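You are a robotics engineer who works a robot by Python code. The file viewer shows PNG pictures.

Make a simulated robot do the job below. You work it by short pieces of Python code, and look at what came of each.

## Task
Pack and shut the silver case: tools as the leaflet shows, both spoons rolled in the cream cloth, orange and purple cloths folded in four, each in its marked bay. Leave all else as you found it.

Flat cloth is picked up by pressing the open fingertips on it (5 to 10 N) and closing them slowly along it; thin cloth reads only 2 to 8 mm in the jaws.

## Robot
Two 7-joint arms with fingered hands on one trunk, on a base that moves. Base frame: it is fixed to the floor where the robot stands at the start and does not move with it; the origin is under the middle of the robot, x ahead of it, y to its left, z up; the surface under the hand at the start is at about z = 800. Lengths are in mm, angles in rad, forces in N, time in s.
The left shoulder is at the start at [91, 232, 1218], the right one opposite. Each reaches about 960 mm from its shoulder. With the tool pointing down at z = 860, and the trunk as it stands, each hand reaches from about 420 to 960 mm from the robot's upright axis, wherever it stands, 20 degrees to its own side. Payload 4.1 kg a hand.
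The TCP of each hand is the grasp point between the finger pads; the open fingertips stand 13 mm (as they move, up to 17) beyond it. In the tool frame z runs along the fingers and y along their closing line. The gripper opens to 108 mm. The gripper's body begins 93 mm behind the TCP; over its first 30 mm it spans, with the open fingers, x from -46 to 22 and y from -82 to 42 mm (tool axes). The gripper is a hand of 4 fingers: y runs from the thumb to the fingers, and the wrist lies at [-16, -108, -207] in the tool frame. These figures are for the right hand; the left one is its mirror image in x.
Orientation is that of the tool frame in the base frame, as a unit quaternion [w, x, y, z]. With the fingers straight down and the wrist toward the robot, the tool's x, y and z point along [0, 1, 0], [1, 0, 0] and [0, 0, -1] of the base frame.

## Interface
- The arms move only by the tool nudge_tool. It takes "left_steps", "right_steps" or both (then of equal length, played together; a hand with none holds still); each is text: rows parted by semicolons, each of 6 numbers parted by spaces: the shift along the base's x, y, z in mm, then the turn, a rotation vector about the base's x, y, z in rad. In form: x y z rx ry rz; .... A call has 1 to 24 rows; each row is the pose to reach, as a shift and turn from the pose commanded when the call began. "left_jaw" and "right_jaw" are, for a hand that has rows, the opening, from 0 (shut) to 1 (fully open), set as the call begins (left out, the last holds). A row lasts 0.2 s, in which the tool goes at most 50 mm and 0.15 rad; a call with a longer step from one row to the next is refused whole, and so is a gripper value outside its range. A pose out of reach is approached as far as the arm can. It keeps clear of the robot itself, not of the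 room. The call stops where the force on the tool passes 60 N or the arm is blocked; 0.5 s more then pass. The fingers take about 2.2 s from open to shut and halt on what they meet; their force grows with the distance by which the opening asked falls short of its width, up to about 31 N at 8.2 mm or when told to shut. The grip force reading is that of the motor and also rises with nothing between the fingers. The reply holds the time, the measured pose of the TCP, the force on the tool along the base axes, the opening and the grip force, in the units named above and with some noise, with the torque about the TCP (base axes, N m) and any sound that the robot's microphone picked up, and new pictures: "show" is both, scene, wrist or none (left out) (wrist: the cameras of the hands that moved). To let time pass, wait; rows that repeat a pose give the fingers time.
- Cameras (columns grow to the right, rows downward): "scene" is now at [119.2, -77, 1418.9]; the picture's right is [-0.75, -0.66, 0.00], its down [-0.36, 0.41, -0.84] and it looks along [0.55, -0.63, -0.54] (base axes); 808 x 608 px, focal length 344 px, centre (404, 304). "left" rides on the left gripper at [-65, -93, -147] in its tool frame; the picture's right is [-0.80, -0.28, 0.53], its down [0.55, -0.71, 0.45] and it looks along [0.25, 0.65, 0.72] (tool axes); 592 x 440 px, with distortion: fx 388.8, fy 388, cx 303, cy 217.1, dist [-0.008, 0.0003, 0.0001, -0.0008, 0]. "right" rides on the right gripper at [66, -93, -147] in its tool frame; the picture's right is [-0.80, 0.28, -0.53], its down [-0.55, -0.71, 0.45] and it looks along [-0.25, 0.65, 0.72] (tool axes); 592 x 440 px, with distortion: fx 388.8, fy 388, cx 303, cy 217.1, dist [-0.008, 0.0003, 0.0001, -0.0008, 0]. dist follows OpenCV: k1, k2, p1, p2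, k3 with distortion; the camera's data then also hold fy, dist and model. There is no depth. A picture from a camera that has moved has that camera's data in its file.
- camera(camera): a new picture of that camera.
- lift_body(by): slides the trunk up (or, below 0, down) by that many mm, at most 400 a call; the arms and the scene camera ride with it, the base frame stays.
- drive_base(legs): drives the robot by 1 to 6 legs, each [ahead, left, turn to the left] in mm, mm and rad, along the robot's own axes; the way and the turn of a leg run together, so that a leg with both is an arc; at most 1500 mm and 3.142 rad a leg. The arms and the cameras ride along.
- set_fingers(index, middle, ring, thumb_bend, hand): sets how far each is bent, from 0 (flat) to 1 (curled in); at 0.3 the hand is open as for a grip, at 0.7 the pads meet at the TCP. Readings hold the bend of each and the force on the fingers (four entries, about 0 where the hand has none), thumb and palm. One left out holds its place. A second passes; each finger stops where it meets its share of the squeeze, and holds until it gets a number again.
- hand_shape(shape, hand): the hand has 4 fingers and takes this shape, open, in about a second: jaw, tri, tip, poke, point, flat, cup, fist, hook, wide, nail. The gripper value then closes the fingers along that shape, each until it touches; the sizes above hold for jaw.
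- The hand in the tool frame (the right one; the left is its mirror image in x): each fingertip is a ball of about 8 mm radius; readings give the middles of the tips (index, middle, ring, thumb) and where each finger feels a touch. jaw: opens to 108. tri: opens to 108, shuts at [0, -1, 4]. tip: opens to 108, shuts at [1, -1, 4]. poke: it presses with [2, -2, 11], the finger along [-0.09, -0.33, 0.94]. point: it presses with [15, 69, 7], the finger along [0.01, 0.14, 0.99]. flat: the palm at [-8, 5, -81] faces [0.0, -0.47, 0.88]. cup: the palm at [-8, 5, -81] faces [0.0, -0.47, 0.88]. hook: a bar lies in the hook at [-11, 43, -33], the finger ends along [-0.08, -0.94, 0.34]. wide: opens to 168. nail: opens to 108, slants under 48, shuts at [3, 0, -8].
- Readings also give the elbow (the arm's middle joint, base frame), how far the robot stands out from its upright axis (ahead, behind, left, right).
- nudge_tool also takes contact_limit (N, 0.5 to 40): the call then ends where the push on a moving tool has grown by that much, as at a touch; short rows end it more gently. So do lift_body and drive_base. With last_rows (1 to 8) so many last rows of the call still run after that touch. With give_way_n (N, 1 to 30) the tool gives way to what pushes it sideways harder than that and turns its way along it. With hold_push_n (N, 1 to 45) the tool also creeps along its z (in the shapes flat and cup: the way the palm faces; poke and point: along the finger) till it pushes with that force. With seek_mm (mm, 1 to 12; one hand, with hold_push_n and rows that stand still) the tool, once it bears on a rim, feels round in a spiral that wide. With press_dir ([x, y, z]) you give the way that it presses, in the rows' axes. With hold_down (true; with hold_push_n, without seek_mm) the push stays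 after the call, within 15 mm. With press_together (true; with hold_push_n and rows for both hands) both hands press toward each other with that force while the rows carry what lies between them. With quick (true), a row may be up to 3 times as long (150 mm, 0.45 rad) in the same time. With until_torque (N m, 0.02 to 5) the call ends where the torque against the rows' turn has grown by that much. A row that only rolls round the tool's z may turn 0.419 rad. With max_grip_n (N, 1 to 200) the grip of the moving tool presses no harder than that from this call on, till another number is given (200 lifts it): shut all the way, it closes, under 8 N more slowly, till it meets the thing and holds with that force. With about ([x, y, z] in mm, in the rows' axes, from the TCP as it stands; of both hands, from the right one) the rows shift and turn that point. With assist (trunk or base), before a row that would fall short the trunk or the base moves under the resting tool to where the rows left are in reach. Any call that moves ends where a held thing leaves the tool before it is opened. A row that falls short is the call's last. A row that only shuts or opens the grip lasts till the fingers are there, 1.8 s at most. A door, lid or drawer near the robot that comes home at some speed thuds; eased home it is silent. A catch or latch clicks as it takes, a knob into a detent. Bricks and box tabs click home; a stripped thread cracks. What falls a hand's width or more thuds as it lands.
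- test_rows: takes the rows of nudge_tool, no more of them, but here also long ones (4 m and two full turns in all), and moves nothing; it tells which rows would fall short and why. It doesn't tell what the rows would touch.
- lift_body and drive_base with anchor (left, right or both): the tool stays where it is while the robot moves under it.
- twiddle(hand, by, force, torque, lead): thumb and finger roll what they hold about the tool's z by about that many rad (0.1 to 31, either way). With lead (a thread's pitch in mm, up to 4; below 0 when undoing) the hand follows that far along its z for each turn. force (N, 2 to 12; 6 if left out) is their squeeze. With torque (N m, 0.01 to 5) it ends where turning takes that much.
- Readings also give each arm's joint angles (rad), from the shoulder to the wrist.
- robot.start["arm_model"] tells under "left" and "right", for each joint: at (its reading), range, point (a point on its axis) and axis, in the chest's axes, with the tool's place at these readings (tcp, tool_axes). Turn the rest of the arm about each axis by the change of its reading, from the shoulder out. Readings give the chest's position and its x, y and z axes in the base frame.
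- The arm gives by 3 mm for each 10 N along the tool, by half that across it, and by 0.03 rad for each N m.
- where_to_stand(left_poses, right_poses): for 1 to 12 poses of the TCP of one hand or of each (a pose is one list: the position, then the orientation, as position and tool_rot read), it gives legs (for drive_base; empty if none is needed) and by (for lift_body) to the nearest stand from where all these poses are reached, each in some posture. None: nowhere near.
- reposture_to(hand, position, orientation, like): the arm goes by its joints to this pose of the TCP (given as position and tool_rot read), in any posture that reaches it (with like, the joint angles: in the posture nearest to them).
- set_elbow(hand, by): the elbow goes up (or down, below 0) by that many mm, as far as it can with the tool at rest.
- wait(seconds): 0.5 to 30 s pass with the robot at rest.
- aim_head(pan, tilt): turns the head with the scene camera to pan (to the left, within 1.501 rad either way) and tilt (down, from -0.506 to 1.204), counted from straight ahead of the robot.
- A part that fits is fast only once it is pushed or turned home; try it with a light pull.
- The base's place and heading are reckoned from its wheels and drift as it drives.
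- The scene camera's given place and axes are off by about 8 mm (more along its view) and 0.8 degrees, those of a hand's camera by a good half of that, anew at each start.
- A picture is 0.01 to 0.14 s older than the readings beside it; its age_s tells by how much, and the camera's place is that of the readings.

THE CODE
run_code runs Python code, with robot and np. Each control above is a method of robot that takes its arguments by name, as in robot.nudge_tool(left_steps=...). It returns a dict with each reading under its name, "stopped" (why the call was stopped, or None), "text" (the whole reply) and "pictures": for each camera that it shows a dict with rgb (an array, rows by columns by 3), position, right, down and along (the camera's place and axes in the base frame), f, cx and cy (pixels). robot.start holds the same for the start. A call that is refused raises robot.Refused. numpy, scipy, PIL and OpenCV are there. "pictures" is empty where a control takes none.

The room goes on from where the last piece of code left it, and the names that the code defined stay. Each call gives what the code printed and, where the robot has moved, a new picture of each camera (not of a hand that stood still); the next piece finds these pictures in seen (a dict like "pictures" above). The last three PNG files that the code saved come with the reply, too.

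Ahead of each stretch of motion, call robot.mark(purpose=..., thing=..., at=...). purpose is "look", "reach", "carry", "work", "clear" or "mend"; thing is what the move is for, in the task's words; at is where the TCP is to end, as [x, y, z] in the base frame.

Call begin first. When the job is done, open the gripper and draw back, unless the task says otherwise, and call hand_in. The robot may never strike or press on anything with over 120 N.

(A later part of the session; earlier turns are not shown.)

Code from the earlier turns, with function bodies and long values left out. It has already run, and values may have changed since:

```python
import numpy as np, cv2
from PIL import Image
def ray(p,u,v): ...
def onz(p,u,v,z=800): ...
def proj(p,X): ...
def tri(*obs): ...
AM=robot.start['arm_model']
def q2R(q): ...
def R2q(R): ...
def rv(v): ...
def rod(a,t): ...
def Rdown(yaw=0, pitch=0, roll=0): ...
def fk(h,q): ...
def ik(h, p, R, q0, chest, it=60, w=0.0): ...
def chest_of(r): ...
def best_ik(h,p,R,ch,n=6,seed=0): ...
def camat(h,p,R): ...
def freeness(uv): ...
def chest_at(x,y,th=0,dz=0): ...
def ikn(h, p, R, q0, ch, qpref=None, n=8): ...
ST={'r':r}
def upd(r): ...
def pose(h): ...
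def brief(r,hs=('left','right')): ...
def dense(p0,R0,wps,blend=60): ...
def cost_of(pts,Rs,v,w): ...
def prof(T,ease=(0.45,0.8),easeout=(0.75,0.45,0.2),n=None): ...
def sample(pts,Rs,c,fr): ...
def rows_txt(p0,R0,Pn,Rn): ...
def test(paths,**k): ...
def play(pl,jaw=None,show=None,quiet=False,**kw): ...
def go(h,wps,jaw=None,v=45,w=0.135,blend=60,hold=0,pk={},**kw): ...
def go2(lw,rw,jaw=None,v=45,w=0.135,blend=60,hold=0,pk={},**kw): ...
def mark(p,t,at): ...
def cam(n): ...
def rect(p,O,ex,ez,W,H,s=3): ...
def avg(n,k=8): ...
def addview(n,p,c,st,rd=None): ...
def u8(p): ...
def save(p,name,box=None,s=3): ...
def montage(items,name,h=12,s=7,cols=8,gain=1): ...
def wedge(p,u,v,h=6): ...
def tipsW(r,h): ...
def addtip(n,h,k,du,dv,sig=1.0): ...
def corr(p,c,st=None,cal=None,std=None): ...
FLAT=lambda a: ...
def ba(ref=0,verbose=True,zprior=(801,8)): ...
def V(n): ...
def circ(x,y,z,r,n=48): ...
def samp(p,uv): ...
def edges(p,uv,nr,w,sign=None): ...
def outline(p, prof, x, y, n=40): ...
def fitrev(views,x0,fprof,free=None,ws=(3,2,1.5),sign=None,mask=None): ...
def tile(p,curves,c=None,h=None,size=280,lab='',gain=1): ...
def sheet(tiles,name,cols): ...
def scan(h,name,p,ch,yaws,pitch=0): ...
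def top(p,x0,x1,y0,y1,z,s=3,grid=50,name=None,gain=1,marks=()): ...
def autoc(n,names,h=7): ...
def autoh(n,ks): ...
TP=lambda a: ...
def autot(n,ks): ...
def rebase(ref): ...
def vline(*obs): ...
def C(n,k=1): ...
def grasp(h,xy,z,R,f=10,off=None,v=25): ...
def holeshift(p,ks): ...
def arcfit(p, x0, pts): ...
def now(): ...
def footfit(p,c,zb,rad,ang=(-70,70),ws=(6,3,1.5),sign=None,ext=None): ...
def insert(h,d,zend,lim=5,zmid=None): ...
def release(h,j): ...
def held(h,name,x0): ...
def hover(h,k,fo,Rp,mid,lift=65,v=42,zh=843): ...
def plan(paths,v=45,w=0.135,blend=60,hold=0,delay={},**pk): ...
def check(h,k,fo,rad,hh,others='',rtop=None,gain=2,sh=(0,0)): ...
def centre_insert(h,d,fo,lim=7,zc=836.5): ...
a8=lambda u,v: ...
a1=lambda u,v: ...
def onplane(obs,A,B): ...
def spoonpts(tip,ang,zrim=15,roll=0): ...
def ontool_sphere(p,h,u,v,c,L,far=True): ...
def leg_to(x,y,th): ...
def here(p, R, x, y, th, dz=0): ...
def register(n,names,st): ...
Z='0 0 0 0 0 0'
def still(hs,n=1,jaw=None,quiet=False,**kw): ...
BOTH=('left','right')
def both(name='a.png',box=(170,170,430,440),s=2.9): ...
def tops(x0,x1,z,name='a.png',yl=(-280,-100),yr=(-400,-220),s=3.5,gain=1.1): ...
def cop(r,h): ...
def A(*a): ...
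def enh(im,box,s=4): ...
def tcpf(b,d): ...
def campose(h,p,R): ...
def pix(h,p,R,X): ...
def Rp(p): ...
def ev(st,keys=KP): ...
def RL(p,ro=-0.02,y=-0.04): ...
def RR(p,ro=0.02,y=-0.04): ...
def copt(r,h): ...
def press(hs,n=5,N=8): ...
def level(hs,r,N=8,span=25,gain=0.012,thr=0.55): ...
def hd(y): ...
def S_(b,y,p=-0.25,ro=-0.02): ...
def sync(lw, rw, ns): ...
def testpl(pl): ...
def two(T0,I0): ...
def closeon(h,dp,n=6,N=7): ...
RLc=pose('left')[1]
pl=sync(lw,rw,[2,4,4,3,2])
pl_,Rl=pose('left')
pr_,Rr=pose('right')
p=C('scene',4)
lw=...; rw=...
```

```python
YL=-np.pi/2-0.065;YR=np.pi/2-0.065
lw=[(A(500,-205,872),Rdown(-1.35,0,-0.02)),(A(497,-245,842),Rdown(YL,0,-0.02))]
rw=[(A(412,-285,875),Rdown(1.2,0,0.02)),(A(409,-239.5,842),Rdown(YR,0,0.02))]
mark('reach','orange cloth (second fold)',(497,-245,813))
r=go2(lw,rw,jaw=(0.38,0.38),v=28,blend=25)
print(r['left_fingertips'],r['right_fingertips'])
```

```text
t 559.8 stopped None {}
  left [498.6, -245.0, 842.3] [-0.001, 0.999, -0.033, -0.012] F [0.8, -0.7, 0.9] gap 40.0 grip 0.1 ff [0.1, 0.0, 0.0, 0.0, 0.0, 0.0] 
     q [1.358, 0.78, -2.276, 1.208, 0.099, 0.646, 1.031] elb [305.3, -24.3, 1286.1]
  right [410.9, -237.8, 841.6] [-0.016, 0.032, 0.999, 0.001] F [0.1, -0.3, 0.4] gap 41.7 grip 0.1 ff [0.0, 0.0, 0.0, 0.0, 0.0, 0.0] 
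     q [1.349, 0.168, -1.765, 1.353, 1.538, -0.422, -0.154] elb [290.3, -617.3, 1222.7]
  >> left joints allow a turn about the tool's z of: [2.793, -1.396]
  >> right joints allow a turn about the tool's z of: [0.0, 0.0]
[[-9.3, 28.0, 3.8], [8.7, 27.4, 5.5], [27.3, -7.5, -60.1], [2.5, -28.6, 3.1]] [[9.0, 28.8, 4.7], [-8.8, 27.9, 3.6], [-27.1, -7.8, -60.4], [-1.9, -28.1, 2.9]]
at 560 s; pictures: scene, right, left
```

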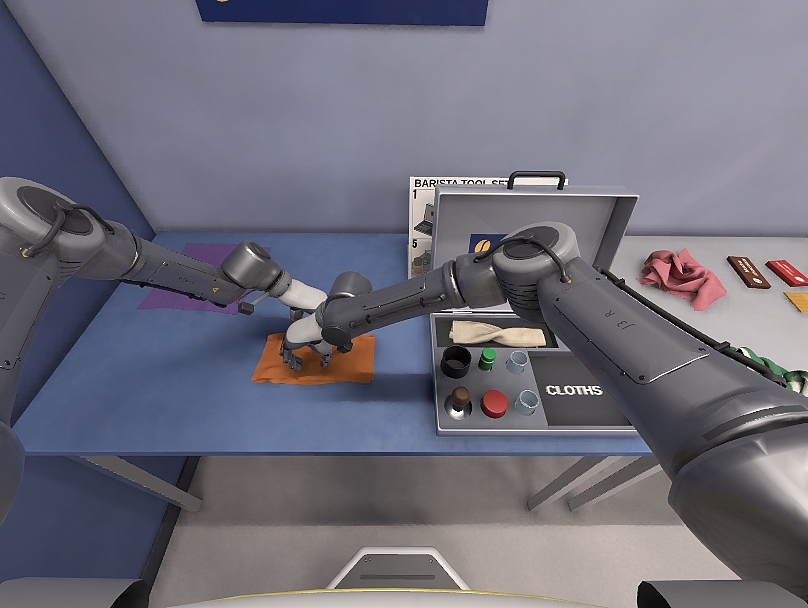

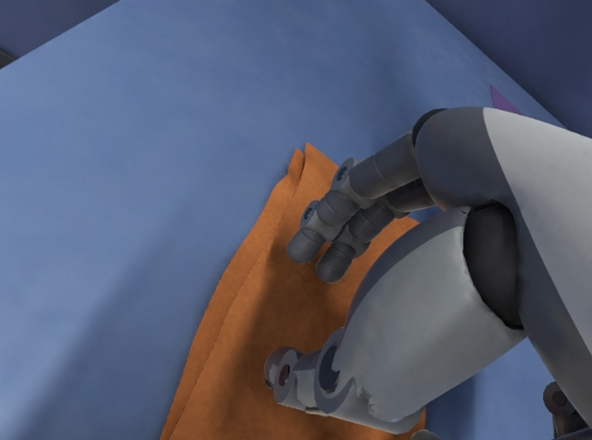

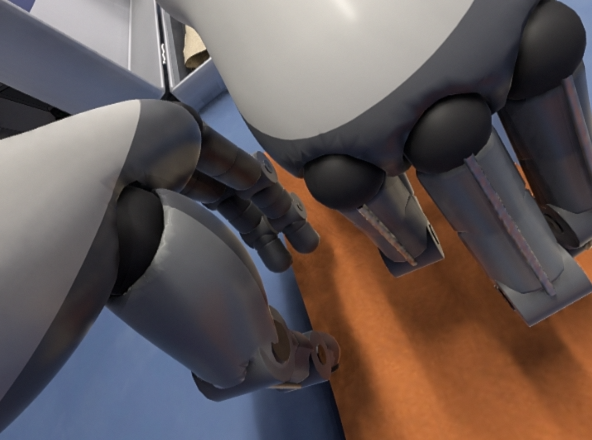

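```python
print(np.array(AM['right']['range']).round(2).tolist());print(np.array(AM['left']['range']).round(2).tolist())
lw=[(A(497,-245,814),Rdown(YL,0,-0.02)),(A(497,-245,960),Rdown(YL,0,-0.02)),(A(410,-330,1055),Rdown(YL,0,-0.02))]
rw=[(A(409,-239.5,814),Rdown(YR,0,0.02)),(A(409,-239.5,960),Rdown(YR,0,0.02)),(A(322,-324.5,1055),Rdown(YR,0,0.02))]
testpl(sync(lw,rw,[2,5,5]))
q0={h:np.array(ST['r'][h+'_joint angles']) for h in BOTH}
for dy in (250,330,400,480):
    bx,by=-149.7-0.072*dy,-403-dy
    ch=chest_at(bx,by,-0.072,120)
    out=[]
    for h,x,Y_,ro in (('left',372,YL,-0.02),('right',284,YR,0.02)):
        q=q0[h].copy()
        for (y,z) in ((-330-dy,1055),(-770,1055),(-770,950),(-830,880),(-895,830)):
            q,e,pts=ik(h,A(x,y,z),Rdown(Y_,0,ro),q,ch,150);rg=np.array(AM[h]['range']);m=np.minimum(q-rg[:,0],rg[:,1]-q)
            out.append('%s'%('--%d'%e if e>2 else 'm%.2fj%d'%(m.min(),m.argmin()+1)))
        out.append('| q6 %.2f elb %s |'%(q[5],pts[3].round()))
    print(dy,' '.join(out))
```

```text
[[-1.15, 2.97], [-0.4, 2.57], [-2.57, 2.57], [0.03, 2.51], [-2.86, 2.86], [-2.01, 2.01], [-3.0, 3.0]]
[[-1.15, 2.97], [-0.4, 2.57], [-2.57, 2.57], [0.03, 2.51], [-2.86, 2.86], [-2.01, 2.01], [-3.0, 3.0]]
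15 rows; every row is in reach
250 m0.18j3 m0.30j3 m0.33j3 m0.34j3 m0.28j3 | q6 0.26 elb [ 298. -548. 1253.] | m0.33j4 m0.16j4 m0.32j3 m0.27j3 m0.19j3 | q6 0.16 elb [  188. -1155.  1323.] |
330 m0.18j3 m0.26j3 m0.31j3 m0.34j3 m0.34j3 | q6 0.20 elb [ 311. -552. 1263.] | m0.35j4 m0.21j4 m0.35j4 m0.44j4 m0.39j3 | q6 -0.06 elb [  201. -1211.  1293.] |
400 m0.18j3 m0.21j3 m0.28j3 m0.33j3 m0.35j3 | q6 0.19 elb [ 309. -559. 1269.] | m0.36j4 m0.30j4 m0.43j4 m0.50j4 m0.51j3 | q6 -0.18 elb [  215. -1248.  1262.] |
480 m0.19j3 m0.16j3 m0.23j3 m0.31j3 m0.34j3 | q6 0.22 elb [ 296. -573. 1277.] | m0.38j4 m0.45j4 m0.57j4 m0.60j4 m0.57j3 | q6 -0.27 elb [  233. -1272.  1239.] |
at 560 s; pictures: scene
```

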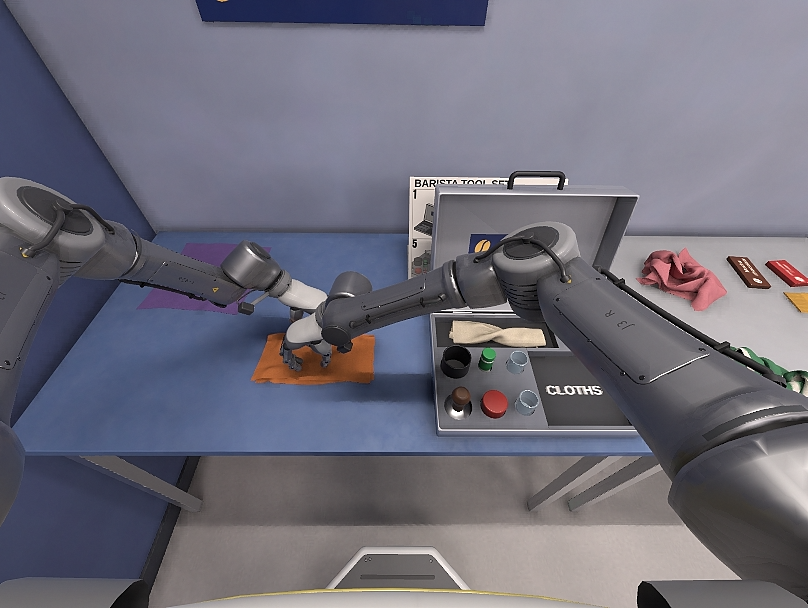

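```python
r=go2([(A(497,-245,817.8),Rdown(YL,0.005,-0.02))],[(A(409,-239.5,817.8),Rdown(YR,0.005,0.02))],v=12,quiet=True)
r=press(BOTH,5,8)
both('c.png',box=(170,170,430,440),s=2.9)
```

```text
left [498.1, -245.2, 813.8] [-18.9  -0.6   8.5] [[-9.3, 28.0, 3.8], [10.0, 28.1, 4.1], [27.3, -7.5, -60.1], [2.5, -28.6, 3.1]]
right [406.7, -239.4, 813.4] [-11.9   0.7   9.9] [[8.9, 27.2, 5.1], [-8.8, 27.9, 3.6], [-27.1, -7.8, -60.4], [-2.5, -29.3, 3.0]]
at 563 s; pictures: scene, right, left, c.png
```

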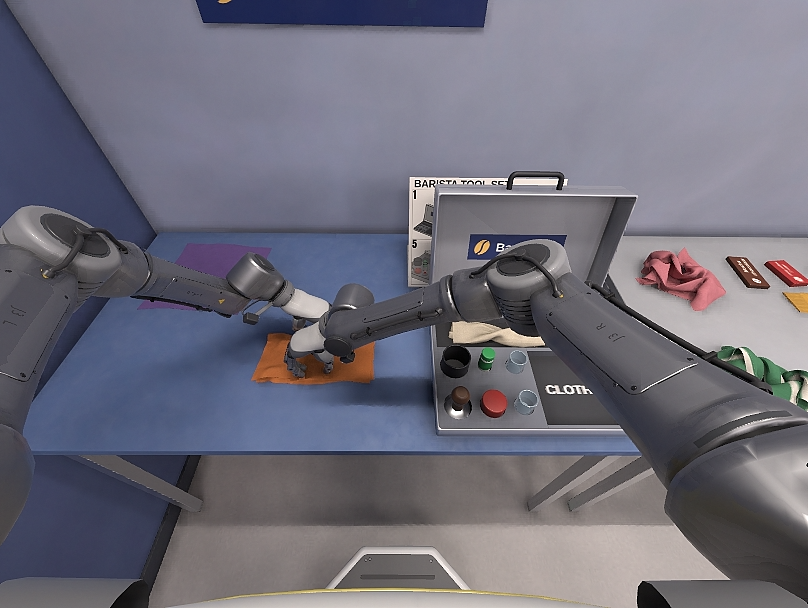

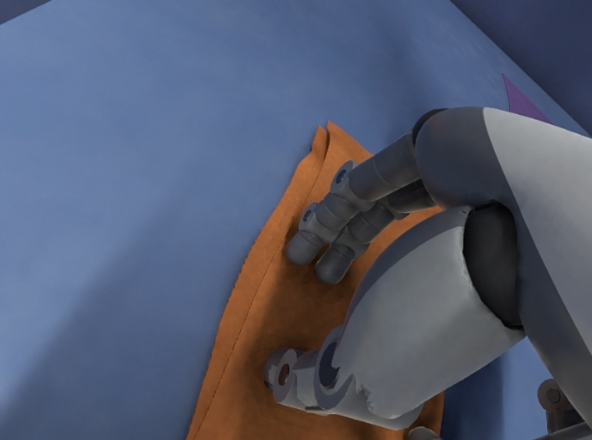

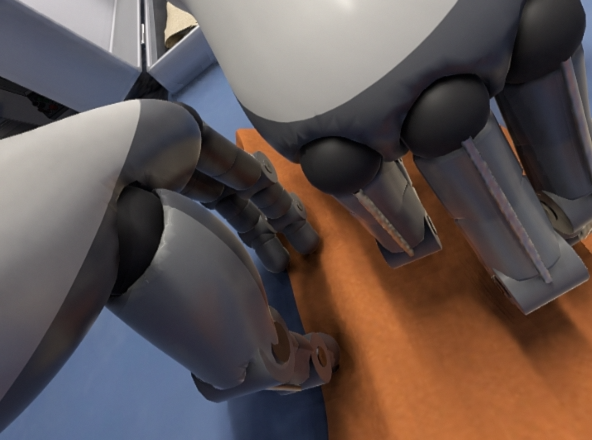

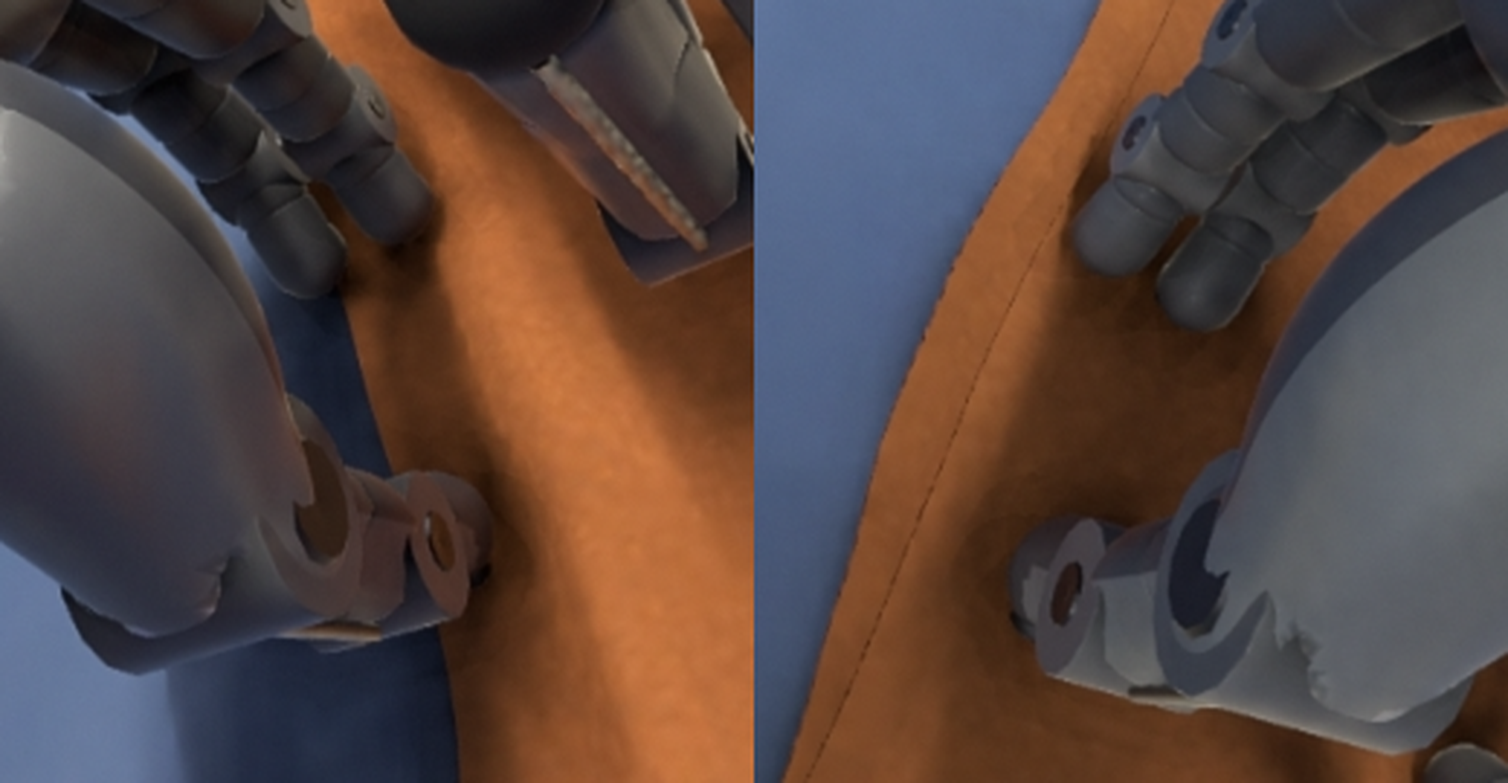

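```python
def contacts(h):
    p0,R0=pose(h);return [(p0+R0@A(*t)) for i,t in enumerate(ST['r'][h+'_fingertips']) if i!=2]
L=C('left',2);Rr_=C('right',2)
a=top(L,440,560,-310,-180,803,5.5,grid=20,gain=1.5,marks=[(c[0],c[1],1.5) for c in contacts('left')])
b=top(Rr_,350,470,-305,-175,803,5.5,grid=20,gain=1.3,marks=[(c[0],c[1],1.5) for c in contacts('right')])
Image.fromarray(np.hstack([a,b])).save('a.png')
```

```text
at 563 s; pictures: a.png
```

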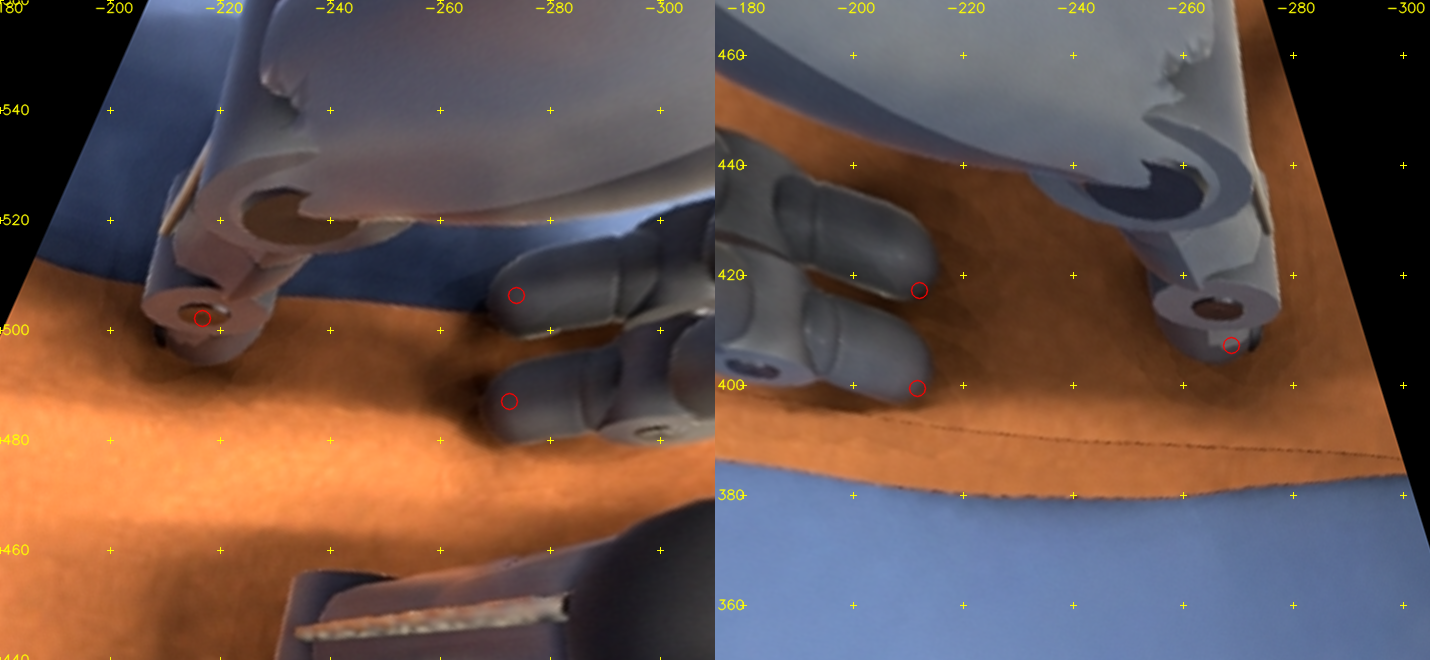

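```python
wps=[(A(497,-245,822),Rdown(YL,-0.003,-0.02)),(A(488.5,-244.5,822),Rdown(YL,-0.003,-0.02)),(A(488,-244.5,817),Rdown(YL,-0.003,-0.02))]
t=test({'left':wps},v=8,blend=3)
if 'every row' in t['text']:
    r=go('left',wps,v=8,blend=3)
    r=press(BOTH,4,8)
    L=C('left',2);save(L,'a.png',None,2)
```

```text
5 rows; every row is in reach
t 564.2 stopped None {}
  left [486.5, -243.7, 815.0] [0.002, 0.999, -0.032, -0.012] F [-0.3, -0.3, 2.1] gap 41.2 grip 0.1 ff [0.0, 0.0, 0.1, 0.1, 0.0, 0.1] 
     q [1.278, 0.773, -2.215, 1.173, 0.045, 0.632, 1.033] elb [300.2, -15.7, 1260.8]
  >> left joints allow a turn about the tool's z of: [2.618, -1.396]
left [487.9, -245.1, 813.5] [0.2 8.  9.8] [[-9.3, 28.0, 3.8], [8.5, 26.7, 4.1], [27.3, -7.5, -60.1], [2.5, -28.6, 3.1]]
right [406.9, -238.7, 813.1] [5.8 3.8 9.6] [[9.2, 20.7, 4.8], [-8.9, 20.2, 4.3], [-28.3, -7.9, -62.3], [-1.3, -20.2, 2.4]]
at 566 s; pictures: scene, right, left, a.png
```

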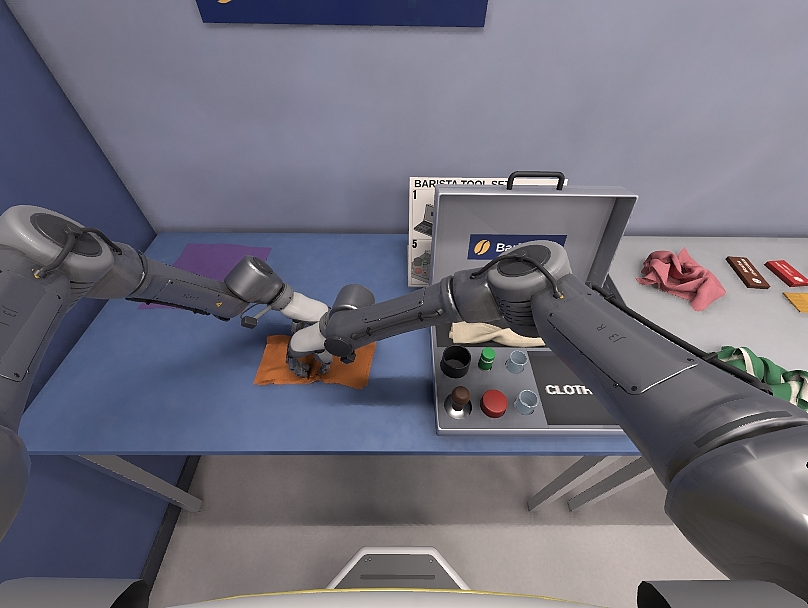

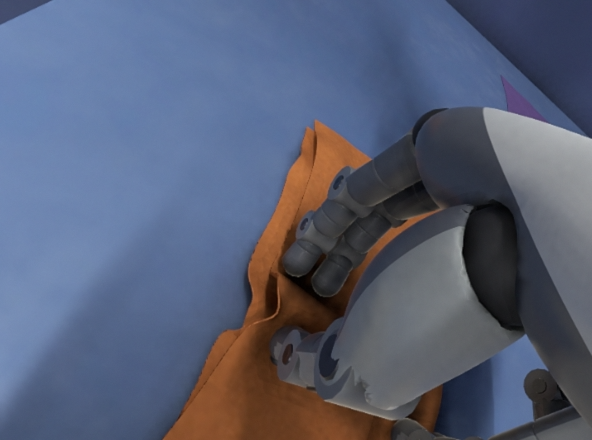

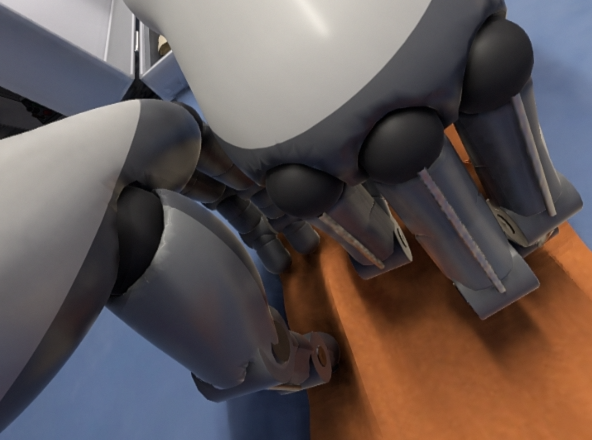

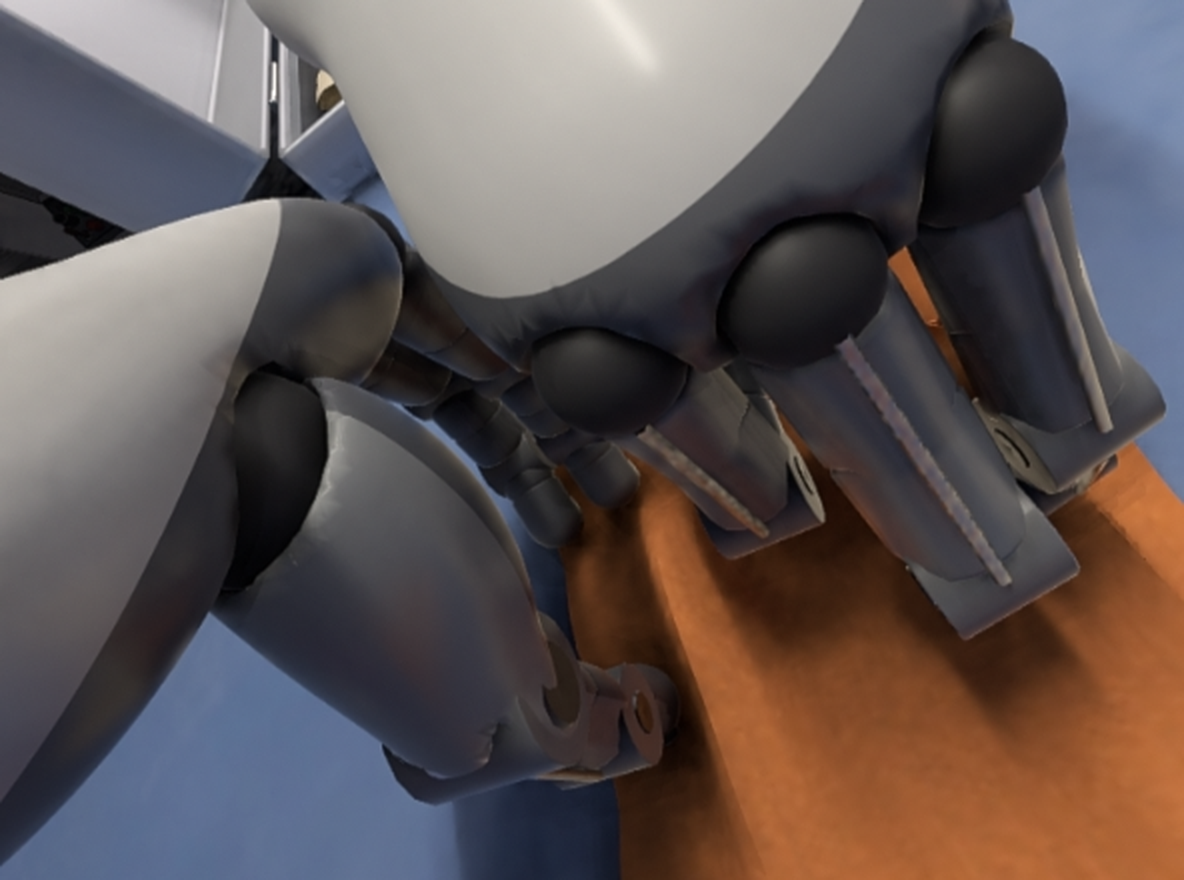

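```python
L=C('left',2);Rr_=C('right',2)
a=top(L,440,560,-310,-180,803,5.5,grid=20,gain=1.7,marks=[(c[0],c[1],1.5) for c in contacts('left')])
b=top(Rr_,350,470,-305,-175,803,5.5,grid=20,gain=1.3,marks=[(c[0],c[1],1.5) for c in contacts('right')])
Image.fromarray(np.hstack([a,b])).save('a.png')
```

```text
at 566 s; pictures: a.png
```

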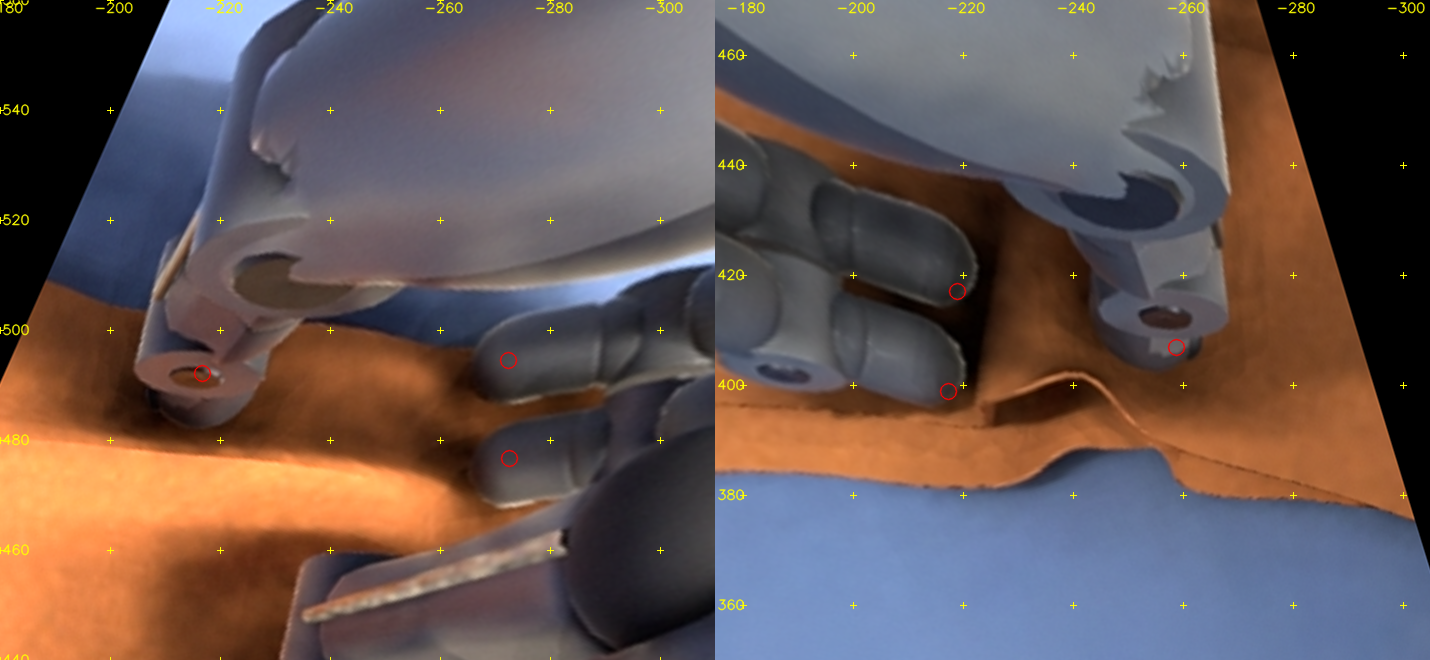

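```python
r=upd(robot.nudge_tool(left_steps='; '.join(['0 0 0 0.006 0 0']*9),right_steps='; '.join([Z]*9),left_jaw=0.0,right_jaw=0.0,hold_push_n=7))
brief(r)
for h in BOTH: print(h,r[h+'_fingertips'],np.round(copt(r,h)[:3],1))
both('c.png',box=(170,170,430,440),s=2.9)
```

```text
t 567.9 stopped None {}
  left [486.6, -244.9, 813.8] [0.001, 0.999, -0.032, -0.012] F [-1.0, -0.4, 6.8] gap 0.0 grip 21.3 ff [0.1, 0.0, 0.1, 0.0, 0.1, 0.1] 
     q [1.276, 0.77, -2.215, 1.169, 0.045, 0.632, 1.035] elb [296.2, -23.6, 1259.8]
  right [406.1, -239.4, 811.8] [-0.008, 0.031, 0.999, 0.006] F [0.9, -0.6, 7.0] gap 1.8 grip 31.7 ff [0.1, 0.1, 0.0, 0.0, 0.0, 0.0] 
     q [1.292, 0.141, -1.773, 1.293, 1.52, -0.398, -0.195] elb [283.5, -610.6, 1198.5]
  >> left joints allow a turn about the tool's z of: [1.222, -1.396]
  >> right joints allow a turn about the tool's z of: [0.0, 0.0]
left [[-10.0, 2.5, 4.2], [8.6, 3.3, 4.3], [27.3, -7.5, -60.1], [0.4, -12.5, 4.4]] [-2.8  8.9  6.8]
right [[14.9, 7.8, 3.1], [-10.0, 3.9, 1.1], [-27.2, -4.9, -70.1], [3.3, 3.0, -1.7]] [11.9  9.5  7. ]
at 568 s; pictures: scene, right, left, c.png
```

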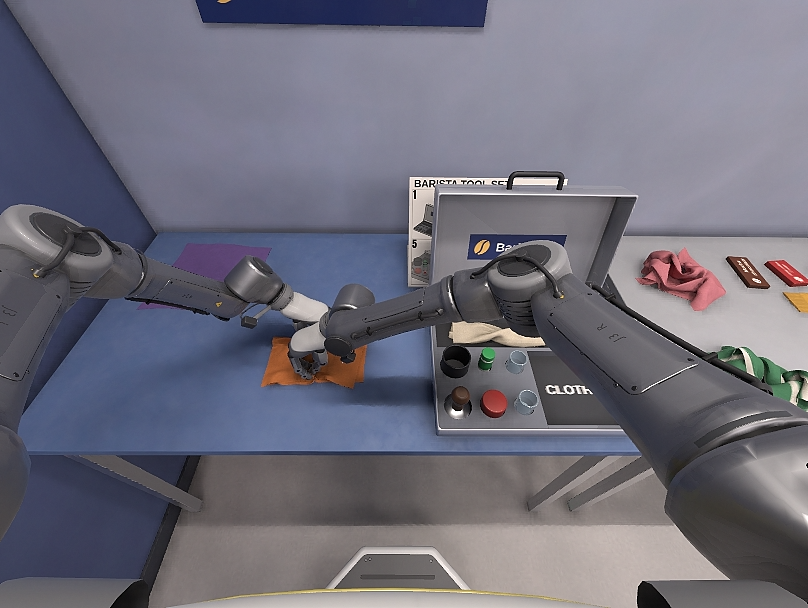

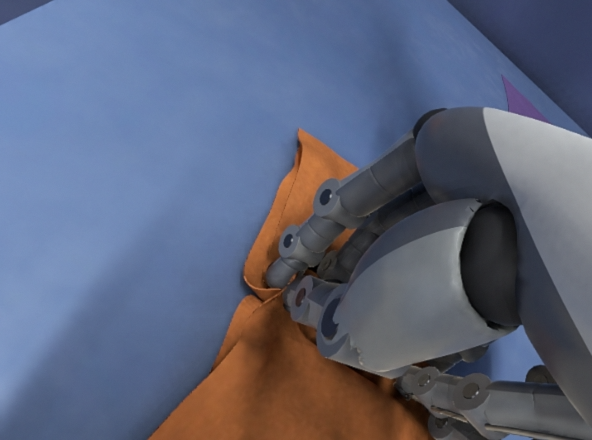

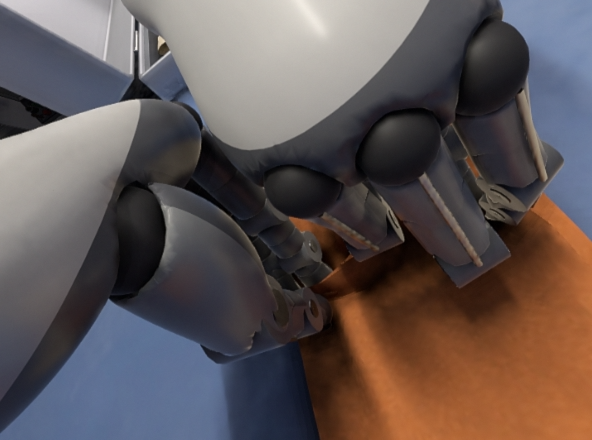

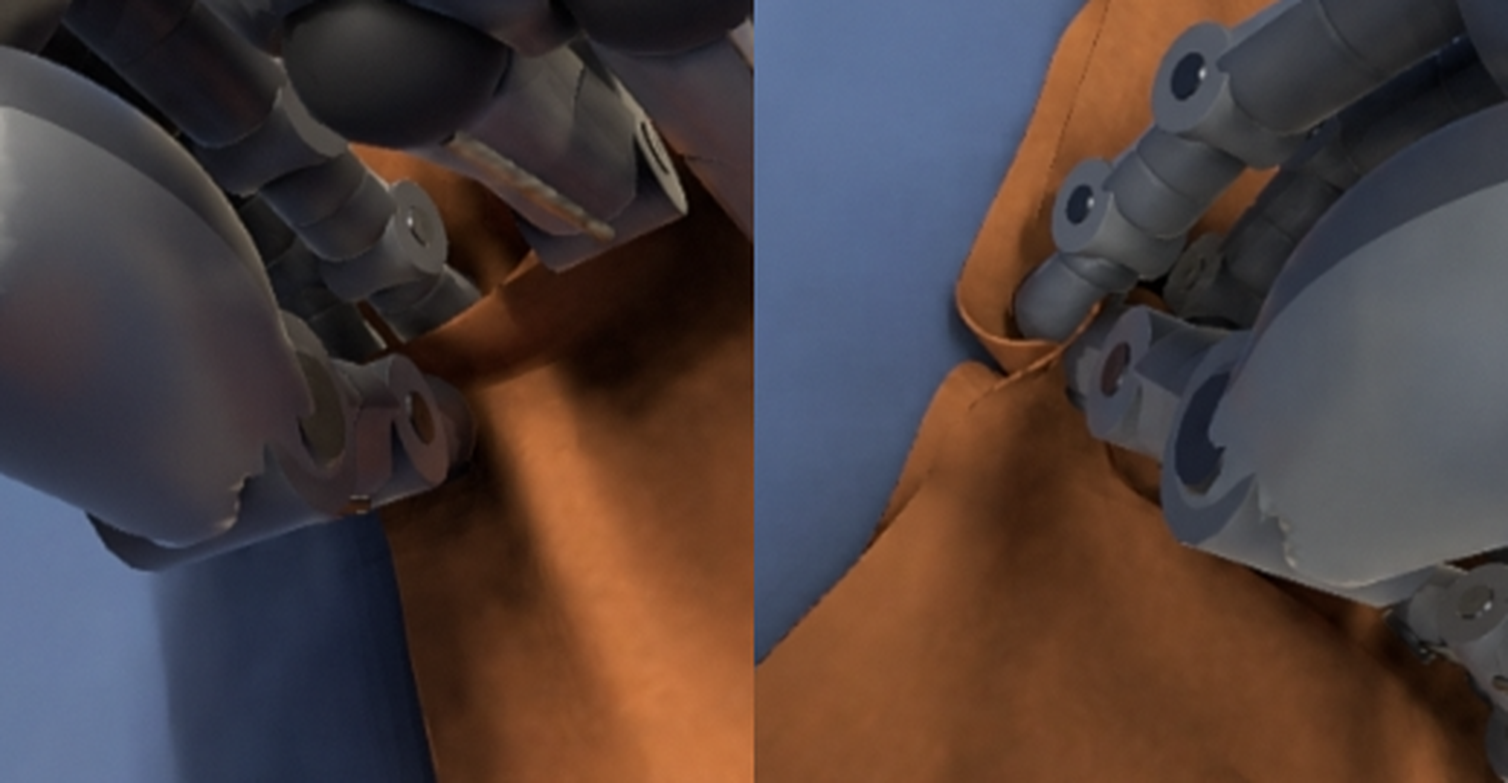

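```python
mark('work','orange cloth (second fold)',(486,-245,990))
pl_,Rl=pose('left');pr_,Rr=pose('right')
r=go2([(pl_+[0,0,10],Rl),(pl_+[-1,0,38],Rl)],[(pr_+[0,0,11],Rr),(pr_+[0.5,0,39],Rr)],jaw=(0,0),v=7,blend=5)
for h in BOTH: print(h,r[h+'_fingertips'])
both('c.png',box=(120,100,480,440),s=2.1)
S=C('scene',3);save(np.clip(S['rgb']*1.3,0,255),'a.png',(230,290,400,410),7)
```

```text
t 570.3 stopped None {}
  left [485.3, -243.9, 846.9] [0.001, 0.999, -0.031, -0.013] F [-0.2, -0.1, 0.5] gap 0.0 grip 31.1 ff [0.1, 0.0, 0.0, 0.0, 0.0, 0.0] 
     q [1.344, 0.824, -2.225, 1.26, 0.017, 0.618, 1.079] elb [299.6, -10.5, 1290.7]
  right [407.4, -241.0, 848.9] [-0.009, 0.03, 0.999, 0.005] F [-0.1, -0.5, -0.3] gap 0.0 grip 31.0 ff [0.0, 0.0, 0.0, 0.0, 0.0, 0.0] 
     q [1.347, 0.192, -1.758, 1.396, 1.464, -0.422, -0.093] elb [291.7, -627.6, 1224.3]
  >> left joints allow a turn about the tool's z of: [2.618, -1.396]
  >> right joints allow a turn about the tool's z of: [0.0, 0.0]
left [[-8.9, 4.3, 5.3], [9.1, 4.0, 2.8], [25.9, -4.7, -71.0], [-0.5, -8.8, 2.7]]
right [[16.2, 6.6, 4.1], [-10.9, 2.9, 2.1], [-27.2, -4.9, -70.1], [3.3, 3.9, -0.7]]
at 570 s; pictures: scene, right, left, c.png, a.png
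```

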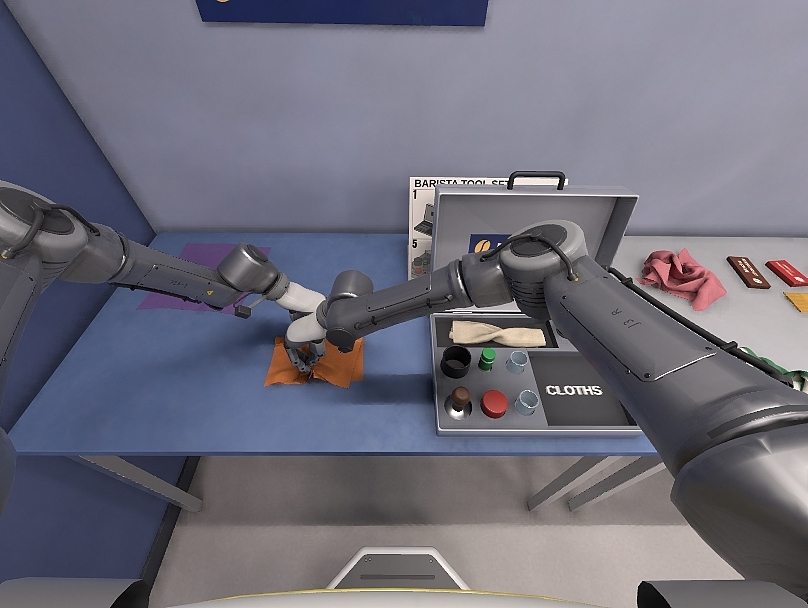

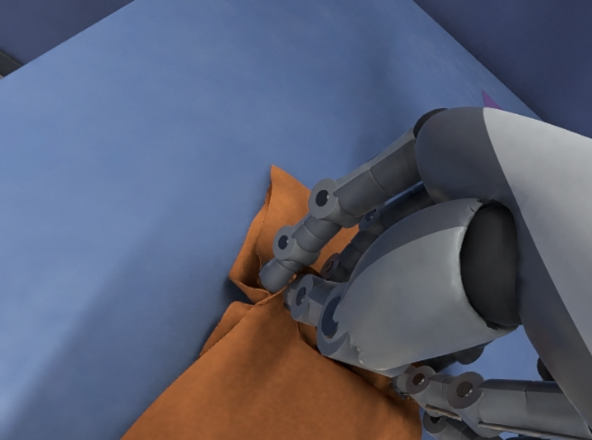

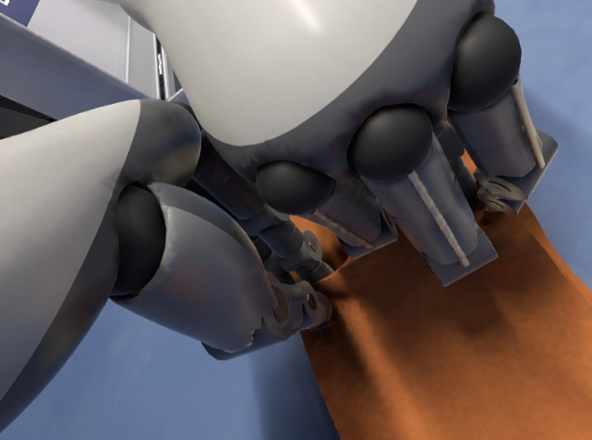

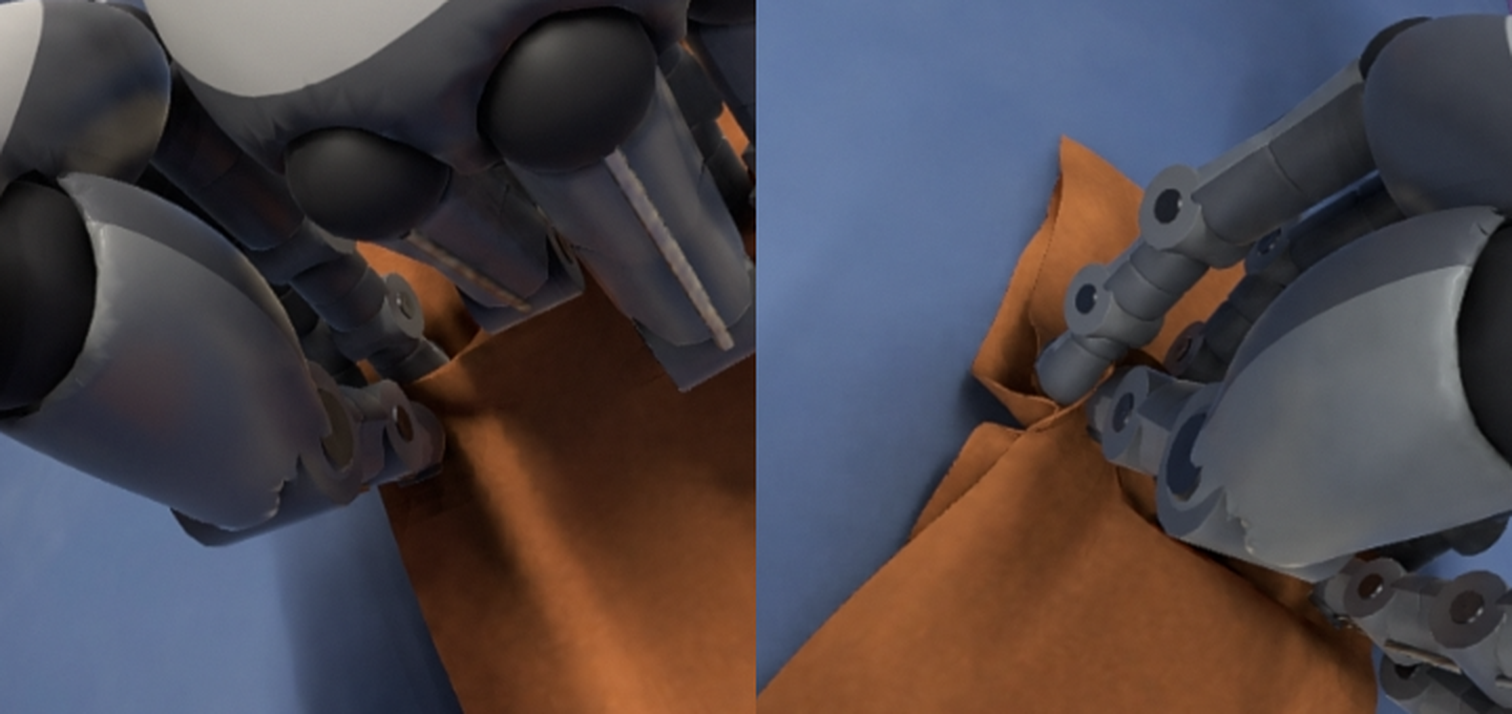

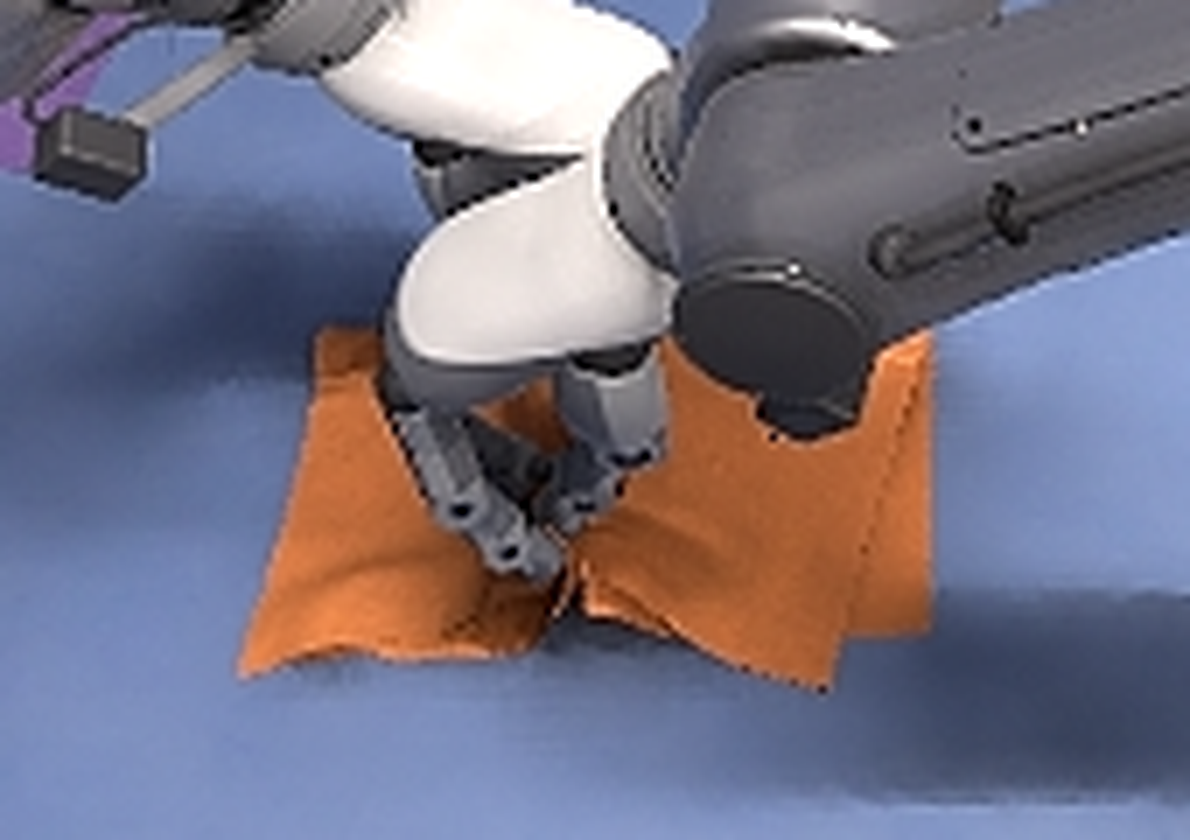

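```python
pl_,Rl=pose('left');pr_,Rr=pose('right')
dv=A(79,-3.5,0)
def W2(x,y,z): return (A(x,y,z)+dv/2,Rl),(A(x,y,z)-dv/2,Rr)
seq=[(446,-242.5,930),(440,-245,985)]
lw=[W2(*q)[0] for q in seq];rw=[W2(*q)[1] for q in seq]
pl=sync(lw,rw,[5,3])
if testpl(pl):
    r=play(pl)
    for h in BOTH: print(h,r[h+'_fingertips'])
    both('c.png',box=(120,100,480,440),s=2.1)
    S=C('scene',3);save(np.clip(S['rgb']*1.3,0,255),'a.png',(220,270,390,400),7)
```

```text
11 rows; every row is in reach
t 573.1 stopped None {}
  left [479.4, -246.1, 984.8] [0.001, 0.999, -0.031, -0.013] F [-0.4, -0.3, -0.6] gap 0.0 grip 30.9 ff [0.0, 0.0, 0.1, 0.0, 0.1, 0.0] 
     q [1.606, 0.991, -2.253, 1.494, -0.117, 0.654, 1.295] elb [283.0, 17.4, 1395.3]
  right [403.1, -243.4, 984.4] [-0.009, 0.031, 0.999, 0.005] F [0.6, -0.2, 0.1] gap 0.0 grip 30.8 ff [0.0, 0.0, 0.1, 0.0, 0.0, 0.0] 
     q [1.55, 0.342, -1.674, 1.662, 1.484, -0.515, 0.082] elb [307.1, -657.6, 1324.1]
  >> left joints allow a turn about the tool's z of: [2.618, -1.396]
  >> right joints allow a turn about the tool's z of: [0.0, 0.0]
left [[-8.9, 4.3, 5.3], [9.1, 4.0, 2.8], [25.9, -4.7, -71.0], [-0.5, -8.8, 2.7]]
right [[16.2, 6.6, 4.1], [-10.9, 2.9, 2.1], [-27.2, -4.9, -70.1], [3.3, 3.9, -0.7]]
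at 574 s; pictures: scene, right, left, c.png, a.png
```

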